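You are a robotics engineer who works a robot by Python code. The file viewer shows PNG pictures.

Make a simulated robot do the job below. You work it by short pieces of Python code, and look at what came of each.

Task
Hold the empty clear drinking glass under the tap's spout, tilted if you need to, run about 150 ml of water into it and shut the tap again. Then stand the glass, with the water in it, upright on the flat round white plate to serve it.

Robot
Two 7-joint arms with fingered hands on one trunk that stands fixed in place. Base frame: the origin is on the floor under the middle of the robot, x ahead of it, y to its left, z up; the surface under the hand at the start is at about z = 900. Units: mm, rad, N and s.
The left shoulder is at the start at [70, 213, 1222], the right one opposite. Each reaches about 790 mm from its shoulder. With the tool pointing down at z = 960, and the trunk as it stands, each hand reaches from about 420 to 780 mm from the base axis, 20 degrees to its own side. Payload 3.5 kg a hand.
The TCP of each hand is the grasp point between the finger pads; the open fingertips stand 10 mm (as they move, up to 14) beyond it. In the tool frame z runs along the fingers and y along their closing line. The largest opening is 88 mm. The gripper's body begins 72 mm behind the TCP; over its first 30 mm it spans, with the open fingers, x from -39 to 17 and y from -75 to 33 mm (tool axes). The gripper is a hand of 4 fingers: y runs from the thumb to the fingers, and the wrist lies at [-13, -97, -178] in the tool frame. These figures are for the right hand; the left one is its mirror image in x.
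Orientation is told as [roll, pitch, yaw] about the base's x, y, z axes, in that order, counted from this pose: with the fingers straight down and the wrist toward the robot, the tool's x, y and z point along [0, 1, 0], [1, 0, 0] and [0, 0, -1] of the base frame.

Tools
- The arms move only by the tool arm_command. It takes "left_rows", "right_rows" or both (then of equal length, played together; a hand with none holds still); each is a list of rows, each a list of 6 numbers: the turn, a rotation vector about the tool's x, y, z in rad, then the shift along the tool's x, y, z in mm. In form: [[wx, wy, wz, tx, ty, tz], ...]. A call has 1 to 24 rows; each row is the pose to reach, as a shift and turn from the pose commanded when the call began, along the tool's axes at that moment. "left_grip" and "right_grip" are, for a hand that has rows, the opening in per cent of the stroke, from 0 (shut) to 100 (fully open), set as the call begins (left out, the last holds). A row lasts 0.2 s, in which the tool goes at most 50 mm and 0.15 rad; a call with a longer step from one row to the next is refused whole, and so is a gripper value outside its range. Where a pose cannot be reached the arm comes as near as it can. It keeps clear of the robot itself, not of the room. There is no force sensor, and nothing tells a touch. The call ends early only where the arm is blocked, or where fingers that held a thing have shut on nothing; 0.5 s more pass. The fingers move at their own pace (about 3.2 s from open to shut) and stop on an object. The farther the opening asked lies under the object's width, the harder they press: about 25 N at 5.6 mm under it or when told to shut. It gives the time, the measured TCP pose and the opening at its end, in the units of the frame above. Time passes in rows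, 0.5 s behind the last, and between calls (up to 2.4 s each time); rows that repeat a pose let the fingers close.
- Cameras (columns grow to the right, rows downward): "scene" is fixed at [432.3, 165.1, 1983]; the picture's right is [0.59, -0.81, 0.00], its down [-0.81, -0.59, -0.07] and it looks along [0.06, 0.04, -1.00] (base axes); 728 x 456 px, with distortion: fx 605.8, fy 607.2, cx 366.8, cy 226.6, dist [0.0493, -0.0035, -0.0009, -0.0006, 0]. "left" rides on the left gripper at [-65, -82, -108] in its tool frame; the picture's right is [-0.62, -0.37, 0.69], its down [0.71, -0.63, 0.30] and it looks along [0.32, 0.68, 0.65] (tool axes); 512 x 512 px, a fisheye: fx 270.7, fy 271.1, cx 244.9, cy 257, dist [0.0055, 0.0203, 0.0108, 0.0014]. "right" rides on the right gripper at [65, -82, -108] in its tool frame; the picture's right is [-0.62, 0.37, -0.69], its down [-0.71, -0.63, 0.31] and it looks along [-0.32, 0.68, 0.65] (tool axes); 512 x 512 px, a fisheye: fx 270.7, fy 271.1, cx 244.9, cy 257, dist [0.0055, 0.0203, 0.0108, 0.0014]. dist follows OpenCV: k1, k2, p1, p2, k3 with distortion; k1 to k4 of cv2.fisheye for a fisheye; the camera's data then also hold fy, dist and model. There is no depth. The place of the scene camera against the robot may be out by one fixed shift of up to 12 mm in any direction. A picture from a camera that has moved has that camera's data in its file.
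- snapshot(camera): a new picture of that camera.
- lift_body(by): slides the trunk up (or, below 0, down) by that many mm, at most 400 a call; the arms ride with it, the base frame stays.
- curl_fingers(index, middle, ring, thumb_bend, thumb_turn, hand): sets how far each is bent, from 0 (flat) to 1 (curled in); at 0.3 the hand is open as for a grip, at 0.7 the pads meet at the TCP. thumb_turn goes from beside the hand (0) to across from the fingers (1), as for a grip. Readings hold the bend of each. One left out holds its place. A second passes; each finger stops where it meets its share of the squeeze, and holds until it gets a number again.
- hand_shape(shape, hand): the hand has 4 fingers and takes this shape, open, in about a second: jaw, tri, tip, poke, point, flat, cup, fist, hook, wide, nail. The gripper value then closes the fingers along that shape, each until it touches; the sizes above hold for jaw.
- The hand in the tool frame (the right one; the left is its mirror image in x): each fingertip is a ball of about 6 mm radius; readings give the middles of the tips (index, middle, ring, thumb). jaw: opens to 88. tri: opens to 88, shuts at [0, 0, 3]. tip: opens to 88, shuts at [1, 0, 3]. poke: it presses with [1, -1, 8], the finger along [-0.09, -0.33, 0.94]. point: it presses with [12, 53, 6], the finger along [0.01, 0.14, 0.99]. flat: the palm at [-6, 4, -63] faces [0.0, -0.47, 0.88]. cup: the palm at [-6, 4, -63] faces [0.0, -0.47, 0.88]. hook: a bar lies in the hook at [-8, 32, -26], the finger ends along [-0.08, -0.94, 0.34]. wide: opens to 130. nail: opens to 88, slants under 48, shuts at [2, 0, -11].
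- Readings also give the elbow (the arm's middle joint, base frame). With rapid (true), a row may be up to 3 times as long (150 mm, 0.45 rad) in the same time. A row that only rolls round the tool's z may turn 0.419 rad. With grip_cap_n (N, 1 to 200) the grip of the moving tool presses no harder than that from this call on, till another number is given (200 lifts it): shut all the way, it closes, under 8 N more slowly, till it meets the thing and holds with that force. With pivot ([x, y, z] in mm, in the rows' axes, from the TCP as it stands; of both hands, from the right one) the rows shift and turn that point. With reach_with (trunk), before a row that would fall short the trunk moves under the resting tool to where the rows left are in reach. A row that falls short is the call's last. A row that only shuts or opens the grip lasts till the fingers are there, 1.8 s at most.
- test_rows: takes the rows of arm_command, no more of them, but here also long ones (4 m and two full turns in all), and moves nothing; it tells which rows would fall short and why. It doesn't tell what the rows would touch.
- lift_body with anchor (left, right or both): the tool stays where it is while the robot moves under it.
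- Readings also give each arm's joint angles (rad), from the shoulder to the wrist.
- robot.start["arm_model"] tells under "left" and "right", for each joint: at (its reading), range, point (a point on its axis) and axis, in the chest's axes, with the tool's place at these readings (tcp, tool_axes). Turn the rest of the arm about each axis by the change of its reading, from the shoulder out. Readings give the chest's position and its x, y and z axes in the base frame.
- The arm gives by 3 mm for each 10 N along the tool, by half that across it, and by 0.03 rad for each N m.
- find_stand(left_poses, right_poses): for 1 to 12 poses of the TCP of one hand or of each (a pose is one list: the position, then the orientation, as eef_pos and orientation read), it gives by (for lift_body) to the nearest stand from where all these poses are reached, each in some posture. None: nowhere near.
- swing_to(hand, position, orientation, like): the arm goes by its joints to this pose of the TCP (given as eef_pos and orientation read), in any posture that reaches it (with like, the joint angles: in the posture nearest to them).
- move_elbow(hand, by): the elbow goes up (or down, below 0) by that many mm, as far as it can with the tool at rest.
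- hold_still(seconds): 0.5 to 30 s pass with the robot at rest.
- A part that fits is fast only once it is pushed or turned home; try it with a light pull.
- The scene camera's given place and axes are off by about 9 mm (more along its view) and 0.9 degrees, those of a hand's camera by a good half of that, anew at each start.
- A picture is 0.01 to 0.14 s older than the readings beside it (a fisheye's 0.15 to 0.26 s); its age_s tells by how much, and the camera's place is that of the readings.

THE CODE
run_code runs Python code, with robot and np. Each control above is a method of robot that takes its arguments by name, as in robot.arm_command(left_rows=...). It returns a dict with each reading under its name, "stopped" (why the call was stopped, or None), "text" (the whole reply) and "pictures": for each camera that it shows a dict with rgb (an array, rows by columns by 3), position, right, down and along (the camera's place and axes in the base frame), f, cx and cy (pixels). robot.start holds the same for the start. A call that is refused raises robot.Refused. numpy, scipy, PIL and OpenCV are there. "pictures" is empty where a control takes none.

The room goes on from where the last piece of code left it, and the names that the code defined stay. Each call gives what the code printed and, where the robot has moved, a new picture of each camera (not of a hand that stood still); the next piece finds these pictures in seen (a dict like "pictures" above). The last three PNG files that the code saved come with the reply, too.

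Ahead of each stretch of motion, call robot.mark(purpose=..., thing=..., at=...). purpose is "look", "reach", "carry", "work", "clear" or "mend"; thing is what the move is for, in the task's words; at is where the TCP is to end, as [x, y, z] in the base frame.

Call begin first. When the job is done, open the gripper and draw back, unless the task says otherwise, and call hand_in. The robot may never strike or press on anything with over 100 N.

Request:
begin()

```text
The code runs in /workdir/runs/start0.
clock: 0.0
left_eef_pos: [372.6, 420.6, 1156.6]
left_orientation: [-0.001, 0.0, 0.001]
left_finger_gap: 87.6
left_shape: jaw
left_bend: [0.3, 0.3, 0.3, 0.3, 0.97]
left_fingertips: [[-5.1, 48.7, 2.0], [8.2, 49.8, 2.6], [22.7, 49.8, -0.1], [-0.3, -50.5, 1.4]]
left_joint angles: [2.737, -0.045, -1.251, 2.162, -1.042, -0.272, -0.536]
left_elbow: [194.4, 226.7, 1489.7]
right_eef_pos: [514.7, 98.5, 1153.8]
right_orientation: [-0.002, 0.003, 0.001]
right_finger_gap: 87.6
right_shape: jaw
right_bend: [0.3, 0.3, 0.3, 0.3, 0.97]
right_fingertips: [[4.9, 49.5, 2.5], [-8.2, 49.6, 2.5], [-23.6, 50.1, -0.3], [-0.4, -49.6, 1.4]]
right_joint angles: [2.304, -0.206, 1.243, 1.318, 1.255, -0.168, -0.035]
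right_elbow: [285.4, -126.3, 1406.4]
trunk travel left (down, up): [-785.0, 55.0]
chest position: [3.2, 0.5, 1221.6]
chest axes: [[1.0, 0.0002, -0.0027], [-0.0002, 1.0, -0.0015], [0.0027, 0.0015, 1.0]]
at 0 s; pictures: scene, right, left
```

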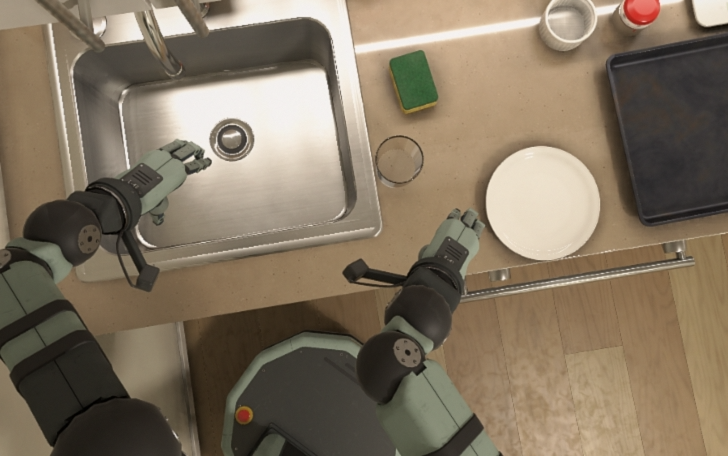

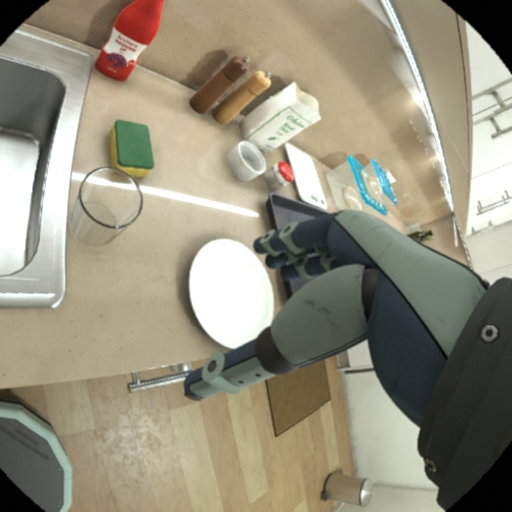

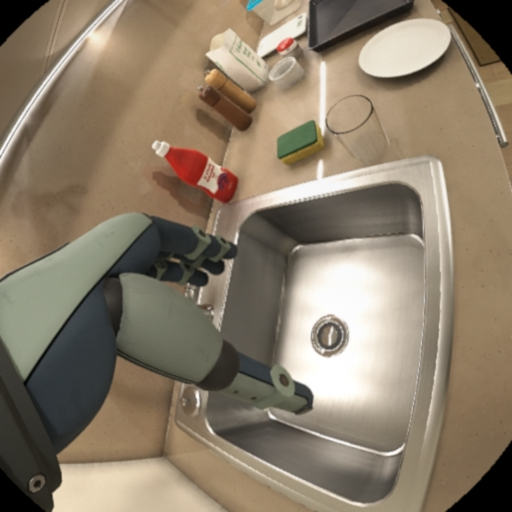

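```python
import cv2, json
from PIL import Image
print(robot.start.keys())
for k,v in robot.start.items():
    if k!='pictures': print(k, v)
P0=robot.start['pictures']
for c,p in P0.items():
    print(c,{k:(v if k!='rgb' else v.shape) for k,v in p.items()})
def save(img,name,box=None,s=1):
    if box: img=img[box[1]:box[3],box[0]:box[2]]
    img=cv2.resize(img,None,fx=s,fy=s,interpolation=cv2.INTER_CUBIC)
    Image.fromarray(img).save(name)
save(P0['scene']['rgb'],'a.png',(0,0,300,160),5)
save(P0['scene']['rgb'],'b.png',None,2)
save(P0['left']['rgb'],'c.png',None,2.5)
```

```text
dict_keys(['stopped', 'text', 'clock', 'left_eef_pos', 'left_orientation', 'left_finger_gap', 'left_shape', 'left_bend', 'left_fingertips', 'left_joint angles', 'left_elbow', 'right_eef_pos', 'right_orientation', 'right_finger_gap', 'right_shape', 'right_bend', 'right_fingertips', 'right_joint angles', 'right_elbow', 'trunk travel left (down, up)', 'chest position', 'chest axes', 'pictures', 'arm_model'])
stopped None
text clock: 0.0
left_eef_pos: [372.6, 420.6, 1156.6]
left_orientation: [-0.001, 0.0, 0.001]
left_finger_gap: 87.6
left_shape: jaw
left_bend: [0.3, 0.3, 0.3, 0.3, 0.97]
left_fingertips: [[-5.1, 48.7, 2.0], [8.2, 49.8, 2.6], [22.7, 49.8, -0.1], [-0.3, -50.5, 1.4]]
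left_joint angles: [2.737, -0.045, -1.251, 2.162, -1.042, -0.272, -0.536]
left_elbow: [194.4, 226.7, 1489.7]
right_eef_pos: [514.7, 98.5, 1153.8]
right_orientation: [-0.002, 0.003, 0.001]
right_finger_gap: 87.6
right_shape: jaw
right_bend: [0.3, 0.3, 0.3, 0.3, 0.97]
right_fingertips: [[4.9, 49.5, 2.5], [-8.2, 49.6, 2.5], [-23.6, 50.1, -0.3], [-0.4, -49.6, 1.4]]
right_joint angles: [2.304, -0.206, 1.243, 1.318, 1.255, -0.168, -0.035]
right_elbow: [285.4, -126.3, 1406.4]
trunk travel left (down, up): [-785.0, 55.0]
chest position: [3.2, 0.5, 1221.6]
chest axes: [[1.0, 0.0002, -0.0027], [-0.0002, 1.0, -0.0015], [0.0027, 0.0015, 1.0]]
clock 0.0
left_eef_pos [372.6, 420.6, 1156.6]
left_orientation [-0.001, 0.0, 0.001]
left_finger_gap 87.6
left_shape jaw
left_bend [0.3, 0.3, 0.3, 0.3, 0.97]
left_fingertips [[-5.1, 48.7, 2.0], [8.2, 49.8, 2.6], [22.7, 49.8, -0.1], [-0.3, -50.5, 1.4]]
left_joint angles [2.737, -0.045, -1.251, 2.162, -1.042, -0.272, -0.536]
left_elbow [194.4, 226.7, 1489.7]
right_eef_pos [514.7, 98.5, 1153.8]
right_orientation [-0.002, 0.003, 0.001]
right_finger_gap 87.6
right_shape jaw
right_bend [0.3, 0.3, 0.3, 0.3, 0.97]
right_fingertips [[4.9, 49.5, 2.5], [-8.2, 49.6, 2.5], [-23.6, 50.1, -0.3], [-0.4, -49.6, 1.4]]
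right_joint angles [2.304, -0.206, 1.243, 1.318, 1.255, -0.168, -0.035]
right_elbow [285.4, -126.3, 1406.4]
trunk travel left (down, up) [-785.0, 55.0]
chest position [3.2, 0.5, 1221.6]
chest axes [[1.0, 0.0002, -0.0027], [-0.0002, 1.0, -0.0015], [0.0027, 0.0015, 1.0]]
arm_model {'left': {'at': [2.73615, -0.04538, -1.25123, 2.16316, -1.04214, -0.27245, -0.53634], 'range': [[-1.15192, 2.96706], [-0.40143, 2.56563], [-2.56563, 2.56563], [0.03491, 2.51327], [-1.46608, 1.46608], [-2.00713, 2.00713], [-3.00197, 3.00197]], 'point': [[66.7, 143.5, 0.6], [66.7, 211.0, 0.7], [101.4, 206.9, 82.0], [191.1, 224.6, 269.5], [213.2, 419.0, 161.4], [268.7, 429.1, 116.1], [302.0, 429.2, 72.4]], 'axis': [[0.0, -1.0, -0.0015], [-0.92, -0.0006, 0.3919], [-0.3915, 0.0468, -0.919], [-0.8678, 0.3132, 0.3857], [0.4956, 0.4908, 0.7166], [0.4073, -0.86, 0.3073], [-0.6055, -0.0024, 0.7958]], 'slides': [False, False, False, False, False, False, False], 'tcp': [366.4, 417.0, -61.3], 'tool_axes': [[-0.0008, 1.0, 0.0024], [1.0, 0.0008, 0.0046], [0.0046, 0.0024, -1.0]]}, 'right': {'at': [2.30436, -0.20595, 1.24302, 1.3179, 1.25472, -0.16685, -0.03438], 'range': [[-1.15192, 2.96706], [-0.40143, 2.56563], [-2.56563, 2.56563], [0.03491, 2.51327], [-1.46608, 1.46608], [-2.00713, 2.00713], [-3.00197, 3.00197]], 'point': [[66.7, -147.3, 0.1], [66.7, -214.8, 0.0], [130.9, -196.8, 58.2], [282.9, -127.9, 183.5], [358.5, 81.3, 162.2], [411.2, 81.1, 112.7], [444.5, 81.2, 68.9]], 'axis': [[0.0, -1.0, -0.0015], [0.6715, 0.0012, -0.741], [0.7253, 0.2035, 0.6576], [-0.6846, 0.3141, 0.6578], [-0.684, 0.035, -0.7286], [-0.0267, -0.9994, -0.023], [0.6052, 0.0022, -0.7961]], 'slides': [False, False, False, False, False, False, False], 'tcp': [508.8, 94.1, -64.7], 'tool_axes': [[-0.0008, 1.0, 0.0021], [1.0, 0.0007, 0.0042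], [0.0042, 0.0022, -1.0]]}}
scene {'position': array([ 432.3,  165.1, 1983. ]), 'right': array([ 0.5884, -0.8086,  0.    ]), 'down': array([-0.8066, -0.5869, -0.0707]), 'along': array([ 0.0572,  0.0416, -0.9975]), 'f': 605.8, 'cx': 366.8, 'cy': 226.6, 'fy': 607.2, 'dist': array([ 0.0493, -0.0035, -0.0009, -0.0006,  0.    ]), 'model': 'radial', 'age_s': 0.032, 'rgb': (456, 728, 3)}
right {'position': array([ 434.5,  164.1, 1262.6]), 'right': array([ 0.3679, -0.6199,  0.6932]), 'down': array([-0.6303, -0.7142, -0.3042]), 'along': array([ 0.6836, -0.325 , -0.6535]), 'f': 270.7, 'cx': 244.9, 'cy': 257.0, 'fy': 271.1, 'dist': array([0.0055, 0.0203, 0.0108, 0.0014]), 'model': 'fisheye', 'age_s': 0.235, 'rgb': (512, 512, 3)}
left {'position': array([ 290. ,  354.4, 1265.6]), 'right': array([-0.3679, -0.6221, -0.6911]), 'down': array([-0.6307,  0.7131, -0.3061]), 'along': array([ 0.6832,  0.3233, -0.6547]), 'f': 270.7, 'cx': 244.9, 'cy': 257.0, 'fy': 271.1, 'dist': array([0.0055, 0.0203, 0.0108, 0.0014]), 'model': 'fisheye', 'age_s': 0.225, 'rgb': (512, 512, 3)}
at 0 s; pictures: a.png, b.png, c.png
```

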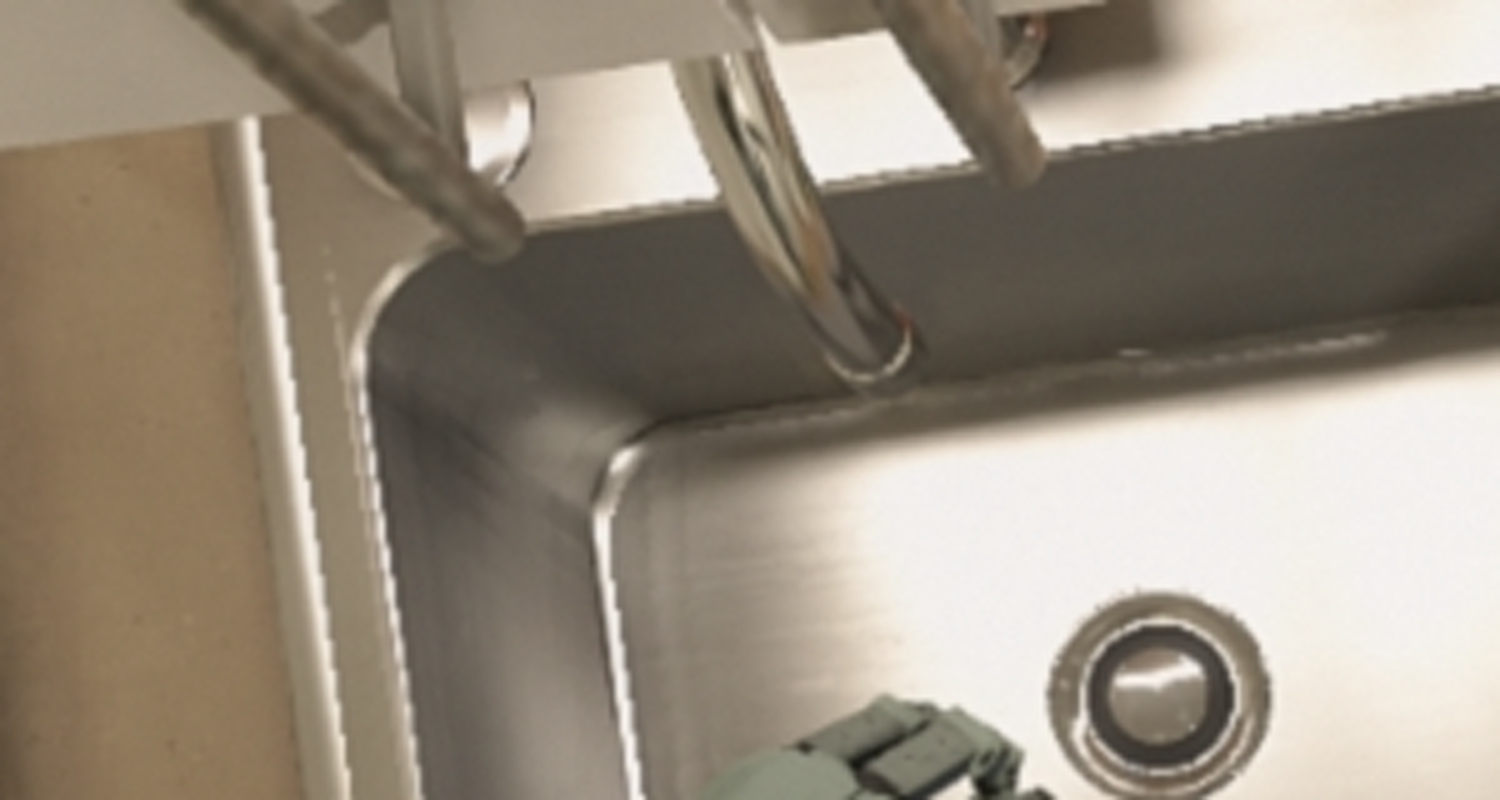

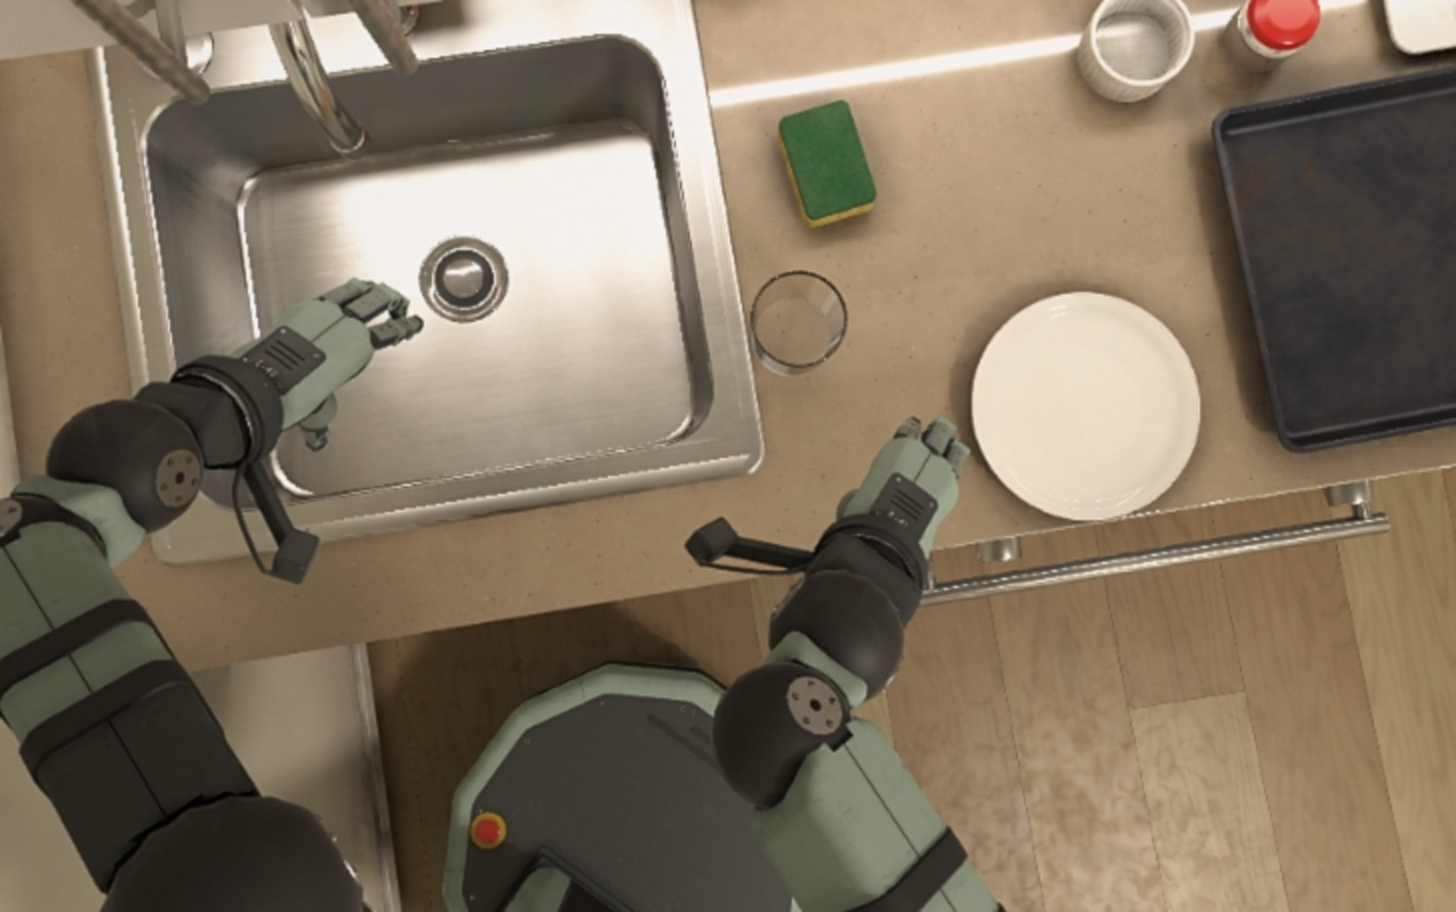

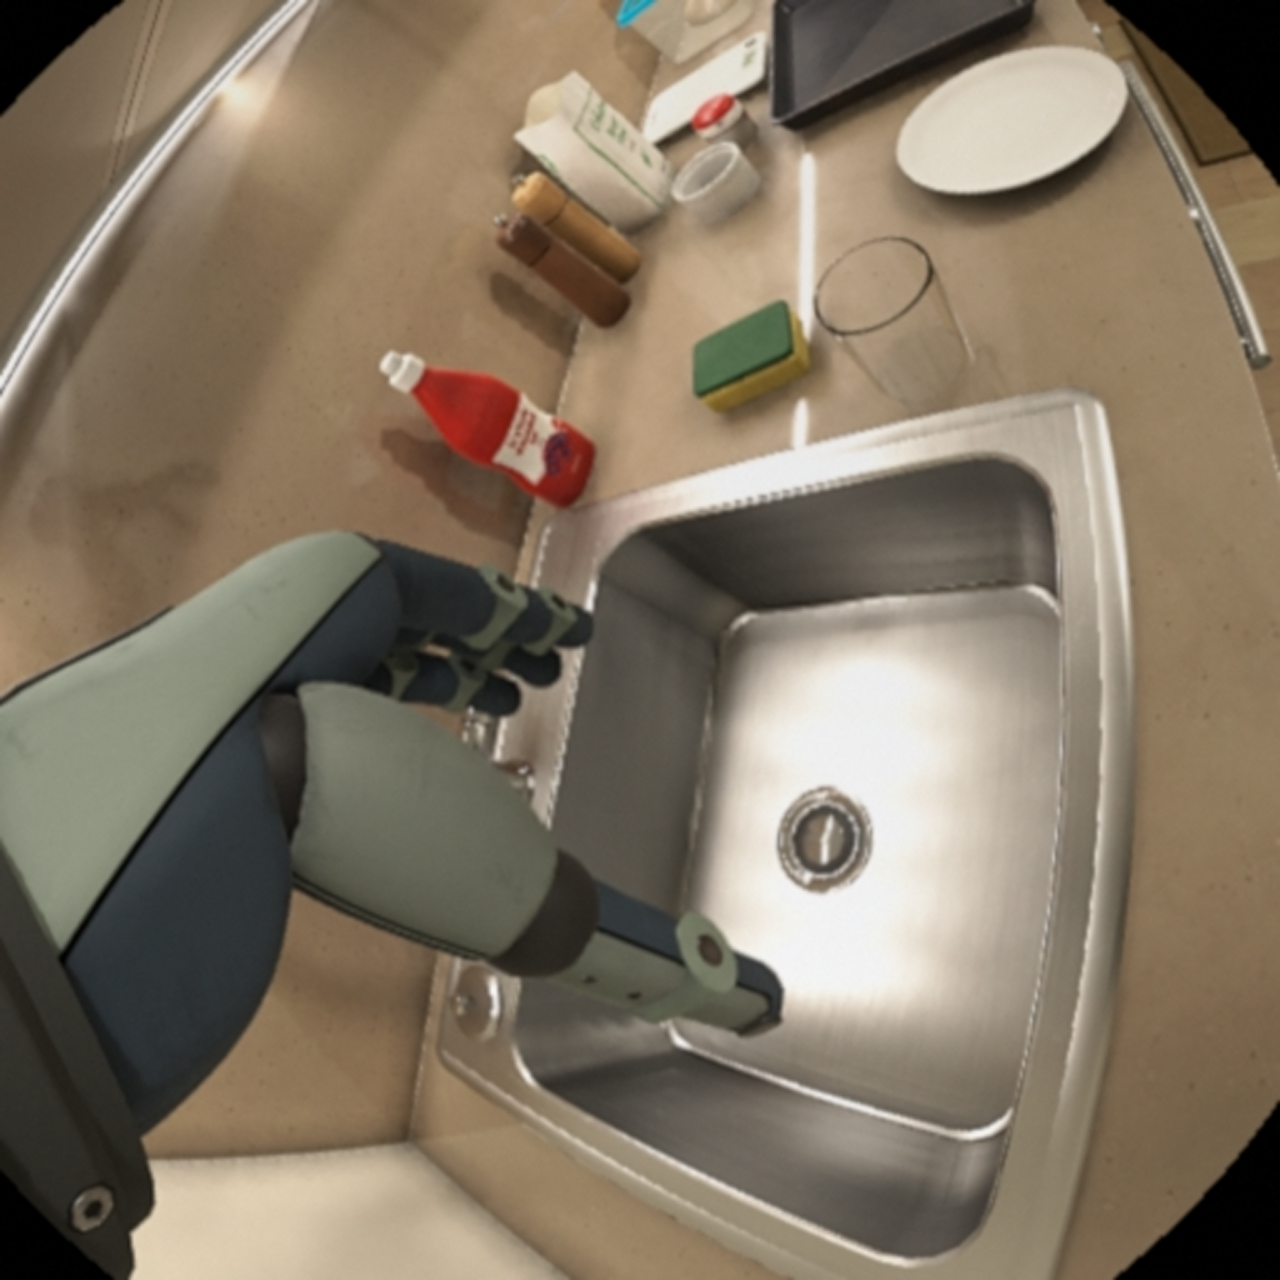

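```python
from scipy.spatial.transform import Rotation as Rot
from scipy.optimize import least_squares
np.set_printoptions(precision=3,suppress=True,linewidth=160)
def Kof(p): return np.array([[p['f'],0,p['cx']],[0,p['fy'],p['cy']],[0,0,1.]])
def Rof(p):
    R=np.array([p['right'],p['down'],p['along']]).T
    u,s,vt=np.linalg.svd(R); return u@vt
def ray(p,uv):
    uv=np.array(uv,float).reshape(-1,1,2)
    if p['model']=='fisheye':
        x=(uv[:,0,0]-p['cx'])/p['f']; y=(uv[:,0,1]-p['cy'])/p['fy']
        td=np.hypot(x,y); t=td.copy(); k=p['dist']
        for _ in range(30):
            f=t*(1+k[0]*t**2+k[1]*t**4+k[2]*t**6+k[3]*t**8)-td
            df=1+3*k[0]*t**2+5*k[1]*t**4+7*k[2]*t**6+9*k[3]*t**8
            t-=f/df
        s=np.sin(t)/np.maximum(td,1e-9)
        d=np.stack([x*s,y*s,np.cos(t)],1)
    else:
        n=cv2.undistortPoints(uv,Kof(p),np.array(p['dist'])).reshape(-1,2)
        d=np.c_[n,np.ones(len(n))]; d/=np.linalg.norm(d,axis=1)[:,None]
    return (Rof(p)@d.T).T.squeeze()
def proj(p,X):
    X=np.array(X,float).reshape(-1,3)
    c=(X-p['position'])@Rof(p)
    if p['model']=='fisheye':
        r=np.hypot(c[:,0],c[:,1]); t=np.arctan2(r,c[:,2]); k=p['dist']
        td=t*(1+k[0]*t**2+k[1]*t**4+k[2]*t**6+k[3]*t**8)
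        return np.stack([p['cx']+p['f']*td*c[:,0]/np.maximum(r,1e-9),p['cy']+p['fy']*td*c[:,1]/np.maximum(r,1e-9)],1).squeeze()
    uv,_=cv2.projectPoints(c,np.zeros(3),np.zeros(3),Kof(p),np.array(p['dist']))
    return uv.squeeze()
def onz(p,uv,z):
    d=ray(p,uv); o=p['position']
    return o+d*((z-o[2])/d[...,2])[...,None]
def tri(obs):
    A=np.zeros((3,3));b=np.zeros(3)
    for p,uv in obs:
        d=ray(p,uv);M=np.eye(3)-np.outer(d,d);A+=M;b+=M@p['position']
    X=np.linalg.solve(A,b)
    return X,[round(float(np.linalg.norm(np.cross(X-p['position'],ray(p,uv)))),1) for p,uv in obs]
S,L,Rr=P0['scene'],P0['left'],P0['right']
print('counter edge',onz(S,[(95,335),(600,250),(727,232)],900))
print('sink corners',onz(S,[(80,282),(381,235),(347,0),(45,24)],900))
print('plate',onz(S,(543,203),915),'glass',onz(S,(399.5,159.5),1010))
for z in (1000,1050,1100,1150,1200): print('spout',z,onz(S,(174,68),z))
def avg(cam,n=8):
    ps=[robot.snapshot(camera=cam)['pictures'][cam] for _ in range(n)]
    p=dict(ps[-1]); p['rgb']=np.mean([q['rgb'].astype(float) for q in ps],0).round().astype(np.uint8); return p
r=robot.snapshot(camera='right'); print(r['text'])
save(P0['right']['rgb'],'a.png',(0,100,220,320),6)
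save(P0['left']['rgb'],'b.png',(260,0,480,220),6)
save(P0['scene']['rgb'],'c.png',(330,30,620,280),5)
```

```text
counter edge [[  60.941  483.035  900.   ]
 [ 704.334 -149.137  900.   ]
 [ 860.232 -309.264  900.   ]]
sink corners [[118.299 560.926 900.   ]
 [497.179 180.855 900.   ]
 [807.848 482.979 900.   ]
 [448.359 892.778 900.   ]]
plate [710.198 -17.451 915.   ] glass [ 607.26   226.816 1010.   ]
spout 1000 [ 512.946  615.265 1000.   ]
spout 1050 [ 508.844  592.367 1050.   ]
spout 1100 [ 504.742  569.47  1100.   ]
spout 1150 [ 500.64   546.572 1150.   ]
spout 1200 [ 496.538  523.675 1200.   ]
taken
at 0 s; pictures: a.png, b.png, c.png
```

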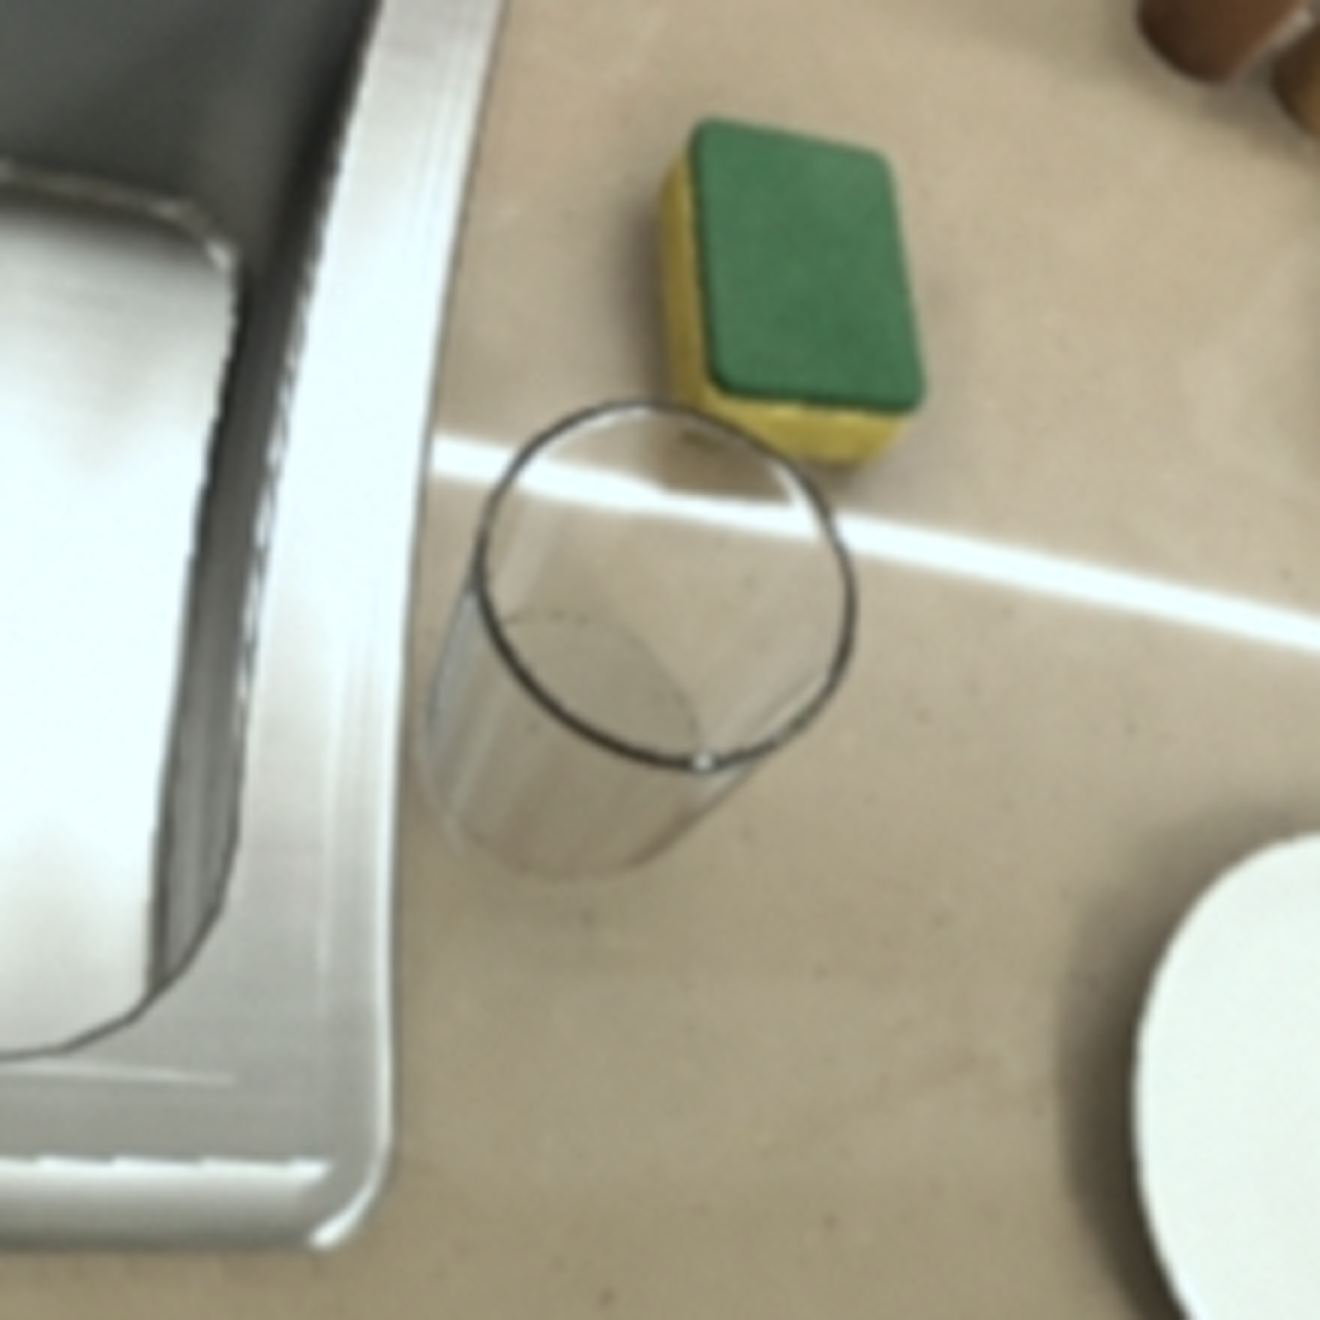

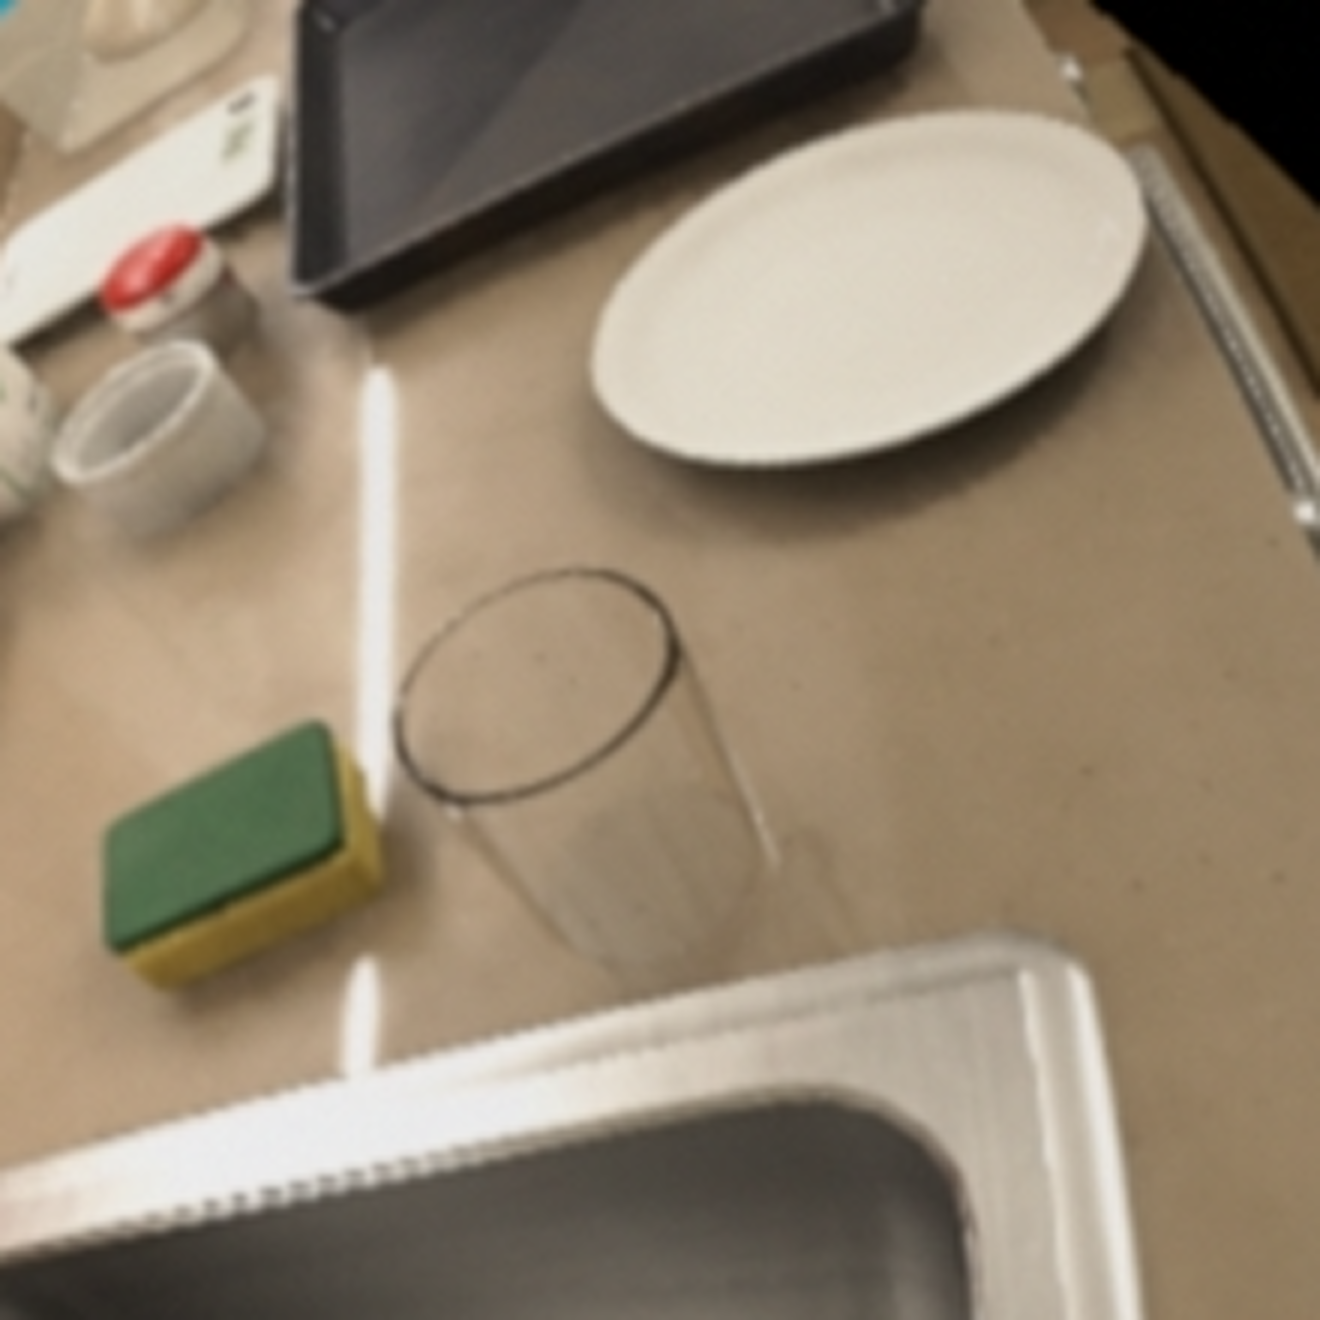

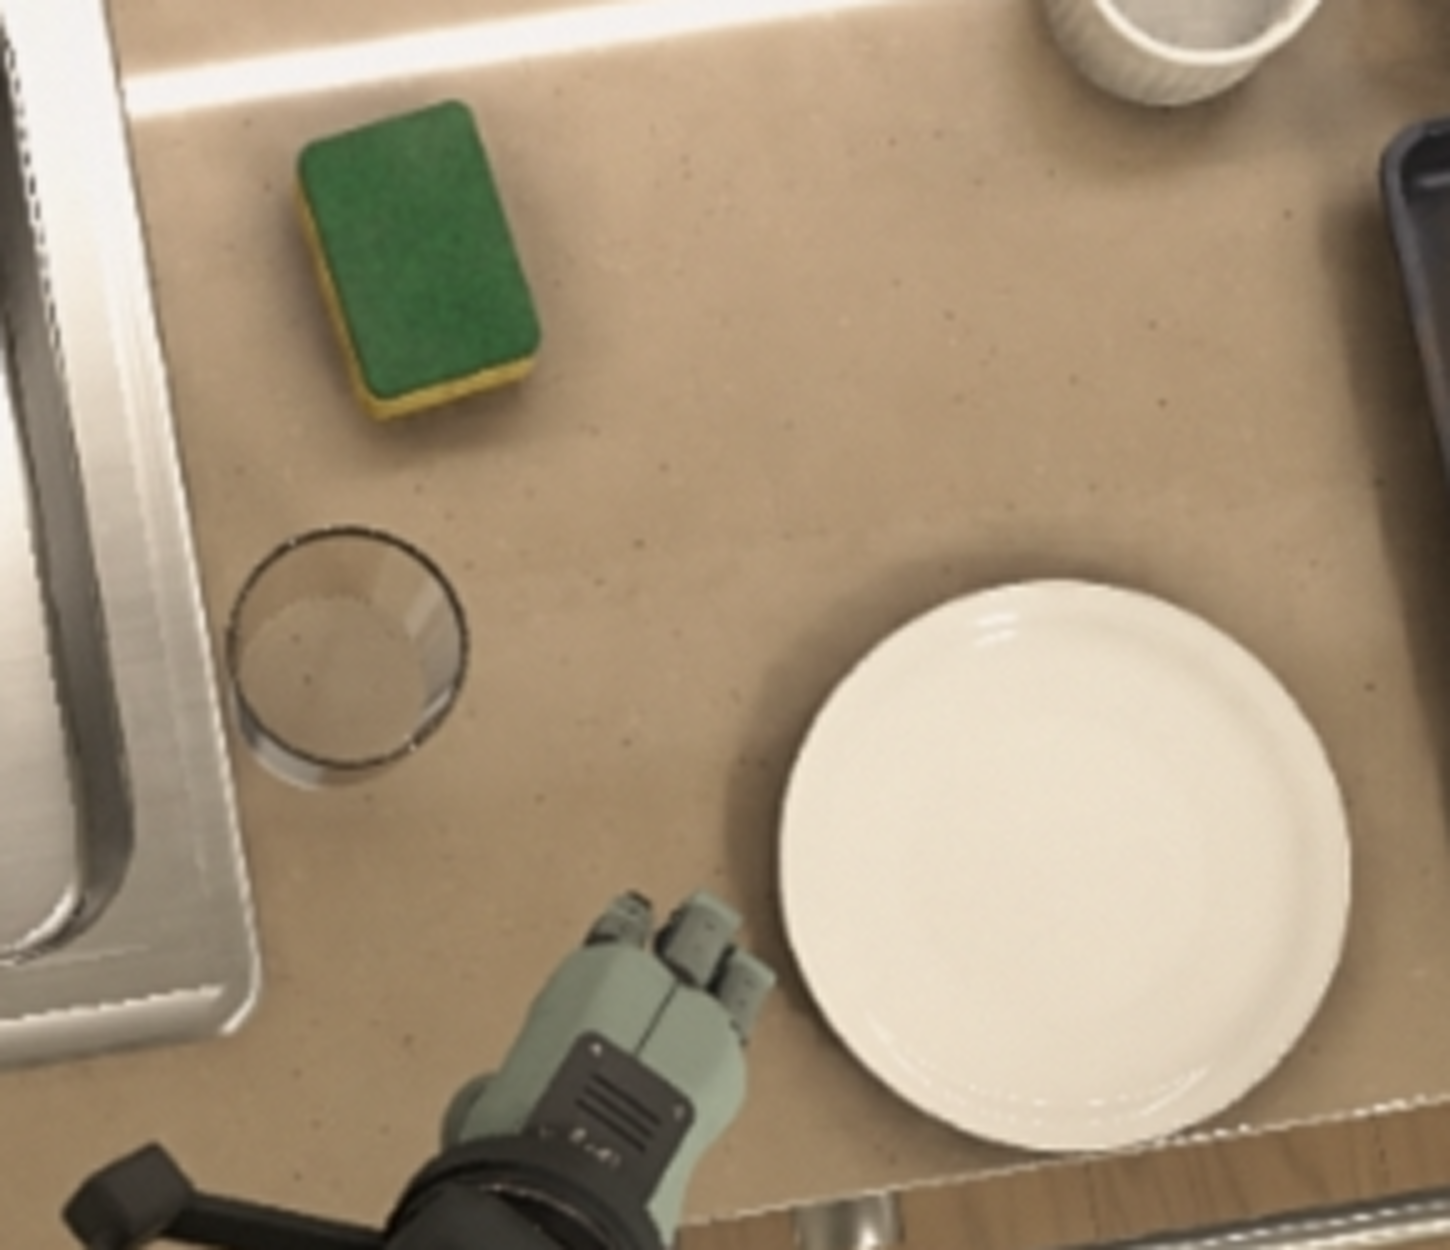

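```python
def px(pts,box,s): return (np.array(pts,float)+0.5)/s-0.5+np.array(box[:2])
sS=lambda p:px(p,(330,30),5); sR=lambda p:px(p,(0,100),6); sL=lambda p:px(p,(260,0),6)
A0={c:avg(c,8) for c in ('scene','left','right')}
for c in A0: A0[c]['cam']=c
S,L,Rr=A0['scene'],A0['left'],A0['right']
print(L['position'],P0['left']['position'])
PTS={'spTL':[(S,sS((300,152))),(Rr,sR((700,122))),(L,sL((113,945)))],
'spTR':[(S,sS((463,103))),(Rr,sR((882,155))),(L,sL((108,828)))],
'spBR':[(S,sS((538,346))),(Rr,sR((918,405))),(L,sL((322,723)))],
'spBL':[(S,sS((378,396))),(Rr,sR((718,385))),(L,sL((340,843)))],
'drain':[(S,px((1160,695),(0,0),5)),(L,px((825,838),(0,0),2.5))],
'sinkc':[(S,sS((245,1020))),(Rr,sR((360,1225))),(L,sL((1055,945)))],
}
CIR={'rim':[(S,sS([(350,529),(465,645),(350,767),(230,648),(265,565),(432,565),(432,731),(265,731)])),
 (Rr,sR([(640,403),(852,600),(700,765),(481,560),(530,450),(780,455),(810,715),(560,712)])),
 (L,sL([(580,571),(673,650),(470,801),(398,725),(600,758),(480,603),(640,592)]))],
 'base':[(S,sS([(330,596),(330,787),(425,690),(262,757)])),(Rr,sR([(550,615),(695,725),(570,880),(470,848),(640,650)]))],
 'plate':[(S,sS([(1060,578),(1351,865),(1070,1152),(779,860),(862,662),(1268,662),(862,1067),(1268,1068)])),
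 (L,sL([(980,110),(1146,215),(770,464),(592,360),(1000,400),(750,175)])),
 (Rr,np.r_[sR([(1133,1090),(1310,835),(1190,1310),(1190,905)])])]}
def corr(p,x):
    q=dict(p); R=Rof(p); q['position']=p['position']+R@x[:3]; R2=R@Rot.from_rotvec(x[3:6]).as_matrix()
    q['right'],q['down'],q['along']=R2.T; return q
CI={'scene':0,'left':1,'right':2}
def circ_res(p,uv,c):
    X=onz(p,uv,c[2]); d=X[:,:2]-c[:2]; n=np.linalg.norm(d,axis=1)
    Y=np.c_[c[:2]+d/n[:,None]*c[3],np.full(len(d),c[2])]
    t=np.c_[-d[:,1],d[:,0],0*n]/n[:,None]
    a=proj(p,Y); b=proj(p,Y+t*0.5)-a; b/=np.linalg.norm(b,axis=1)[:,None]
    e=uv-a; return e[:,0]*b[:,1]-e[:,1]*b[:,0]
KNOWN=[]
def BA(PTS,CIR,C0,KNOWN=[],extra=None):
    pn=list(PTS); cn=list(CIR)
    x0=np.r_[np.zeros(18),np.concatenate([tri(PTS[k])[0] for k in pn]),np.concatenate([C0[k] for k in cn])]
    def un(x): return x[:18].reshape(3,6),dict(zip(pn,x[18:18+3*len(pn)].reshape(-1,3))),dict(zip(cn,x[18+3*len(pn):].reshape(-1,4)))
    def f(x,verbose=False):
        cc,P,C=un(x); r=[cc[0,:3]/[6,6,9],cc[0,3:]/0.009,cc[1:,:3].ravel()/3,cc[1:,3:].ravel()/0.005]
        for k in pn:
            rr=[(proj(corr(p,cc[CI[p['cam']]]),P[k])-uv)/0.8 for p,uv in PTS[k]]; r+=rr
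            if verbose: print(k,P[k].round(1),(np.array(rr)*0.8).round(1).tolist())
        for k in cn:
            rr=[circ_res(corr(p,cc[CI[p['cam']]]),uv,C[k])/0.8 for p,uv in CIR[k]]; r+=rr
            if verbose: print(k,C[k].round(1),[round(float(np.sqrt(np.mean(a**2))*0.8),2) for a in rr])
        for p,uv,X,sg in KNOWN:
            e=(proj(corr(p,cc[CI[p['cam']]]),X)-uv); r.append(e/sg)
            if verbose: print('known',e)
        if extra: r.append(np.array(extra(P,C)))
        return np.concatenate(r)
    s=least_squares(f,x0,x_scale=np.r_[np.tile([1,1,1,.002,.002,.002],3),np.ones(len(x0)-18)],loss='soft_l1')
    f(s.x,True); print(un(s.x)[0]); return un(s.x)
C0={'rim':[607,226,1010,38],'base':[607,226,903,33],'plate':[710,-17,920,100]}
ex=lambda P,C:[(C['rim'][0]-C['base'][0])/.3,(C['rim'][1]-C['base'][1])/.3]
CC,PP,CIRC=BA(PTS,CIR,C0,extra=ex)
R0=np.array([[0,1,0],[1,0,0],[0,0,-1.]]).T
def Rtool(o): return Rot.from_euler('xyz',o).as_matrix()@R0
def Ori(R): return Rot.from_matrix(R@R0.T).as_euler('xyz')
def draw(p,Xs,box=None,s=3,name='a.png',col=(255,0,0),r=2):
    box=box or (0,0,p['rgb'].shape[1],p['rgb'].shape[0])
    img=cv2.resize(p['rgb'][box[1]:box[3],box[0]:box[2]],None,fx=s,fy=s,interpolation=cv2.INTER_CUBIC).copy()
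    if Xs is not None and len(Xs):
        for u in proj(p,Xs).reshape(-1,2):
            v=(u-box[:2]+0.5)*s-0.5
            if np.all(np.abs(v)<1e4): cv2.circle(img,(int(round(v[0])),int(round(v[1]))),r,col,-1)
    Image.fromarray(img).save(name)
st=robot.start
def tips(st,h): return np.array(st[h+'_eef_pos'])+np.array(st[h+'_fingertips'])@Rtool(st[h+'_orientation']).T
draw(corr(S,CC[0]),np.r_[tips(st,'left'),tips(st,'right'),[L['position'],Rr['position']]],(100,100,520,320),3.5,'a.png')
draw(corr(L,CC[1]),tips(st,'left'),(130,200,350,440),5,'b.png')
draw(corr(Rr,CC[2]),tips(st,'right'),(150,200,370,440),5,'c.png')
```

```text
[ 290.   354.4 1265.6] [ 290.   354.4 1265.6]
spTL [760.9 337.8 930.5] [[0.4, 0.1], [-0.3, -0.2], [-0.0, 0.0]]
spTR [809.  302.5 931.5] [[-0.1, -0.3], [-0.1, -0.1], [0.6, -0.3]]
spBR [754.9 229.8 928.8] [[0.0, -0.1], [-0.0, -0.1], [0.2, -0.0]]
spBL [707.  265.3 927.4] [[-0.1, 0.0], [0.2, 0.0], [0.0, 0.1]]
drain [493.  538.8 728.2] [[0.1, 0.1], [-0.1, 0.1]]
sinkc [504.  173.5 897.8] [[0.3, -0.6], [-0.3, 0.0], [0.4, -0.1]]
rim [616.  217.7 990.2  39.6] [0.35, 0.44, 0.49]
base [616.  217.8 906.6  34.5] [0.22, 0.57]
plate [718.  -28.6 916.7 101.6] [0.41, 0.28, 0.41]
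[[-0.481  1.788 -1.89  -0.001  0.013 -0.003]
 [-0.97  -0.574  2.281 -0.002  0.001 -0.001]
 [-0.044  1.461 -1.026 -0.002 -0.002  0.   ]]
at 0 s; pictures: a.png, b.png, c.png
```

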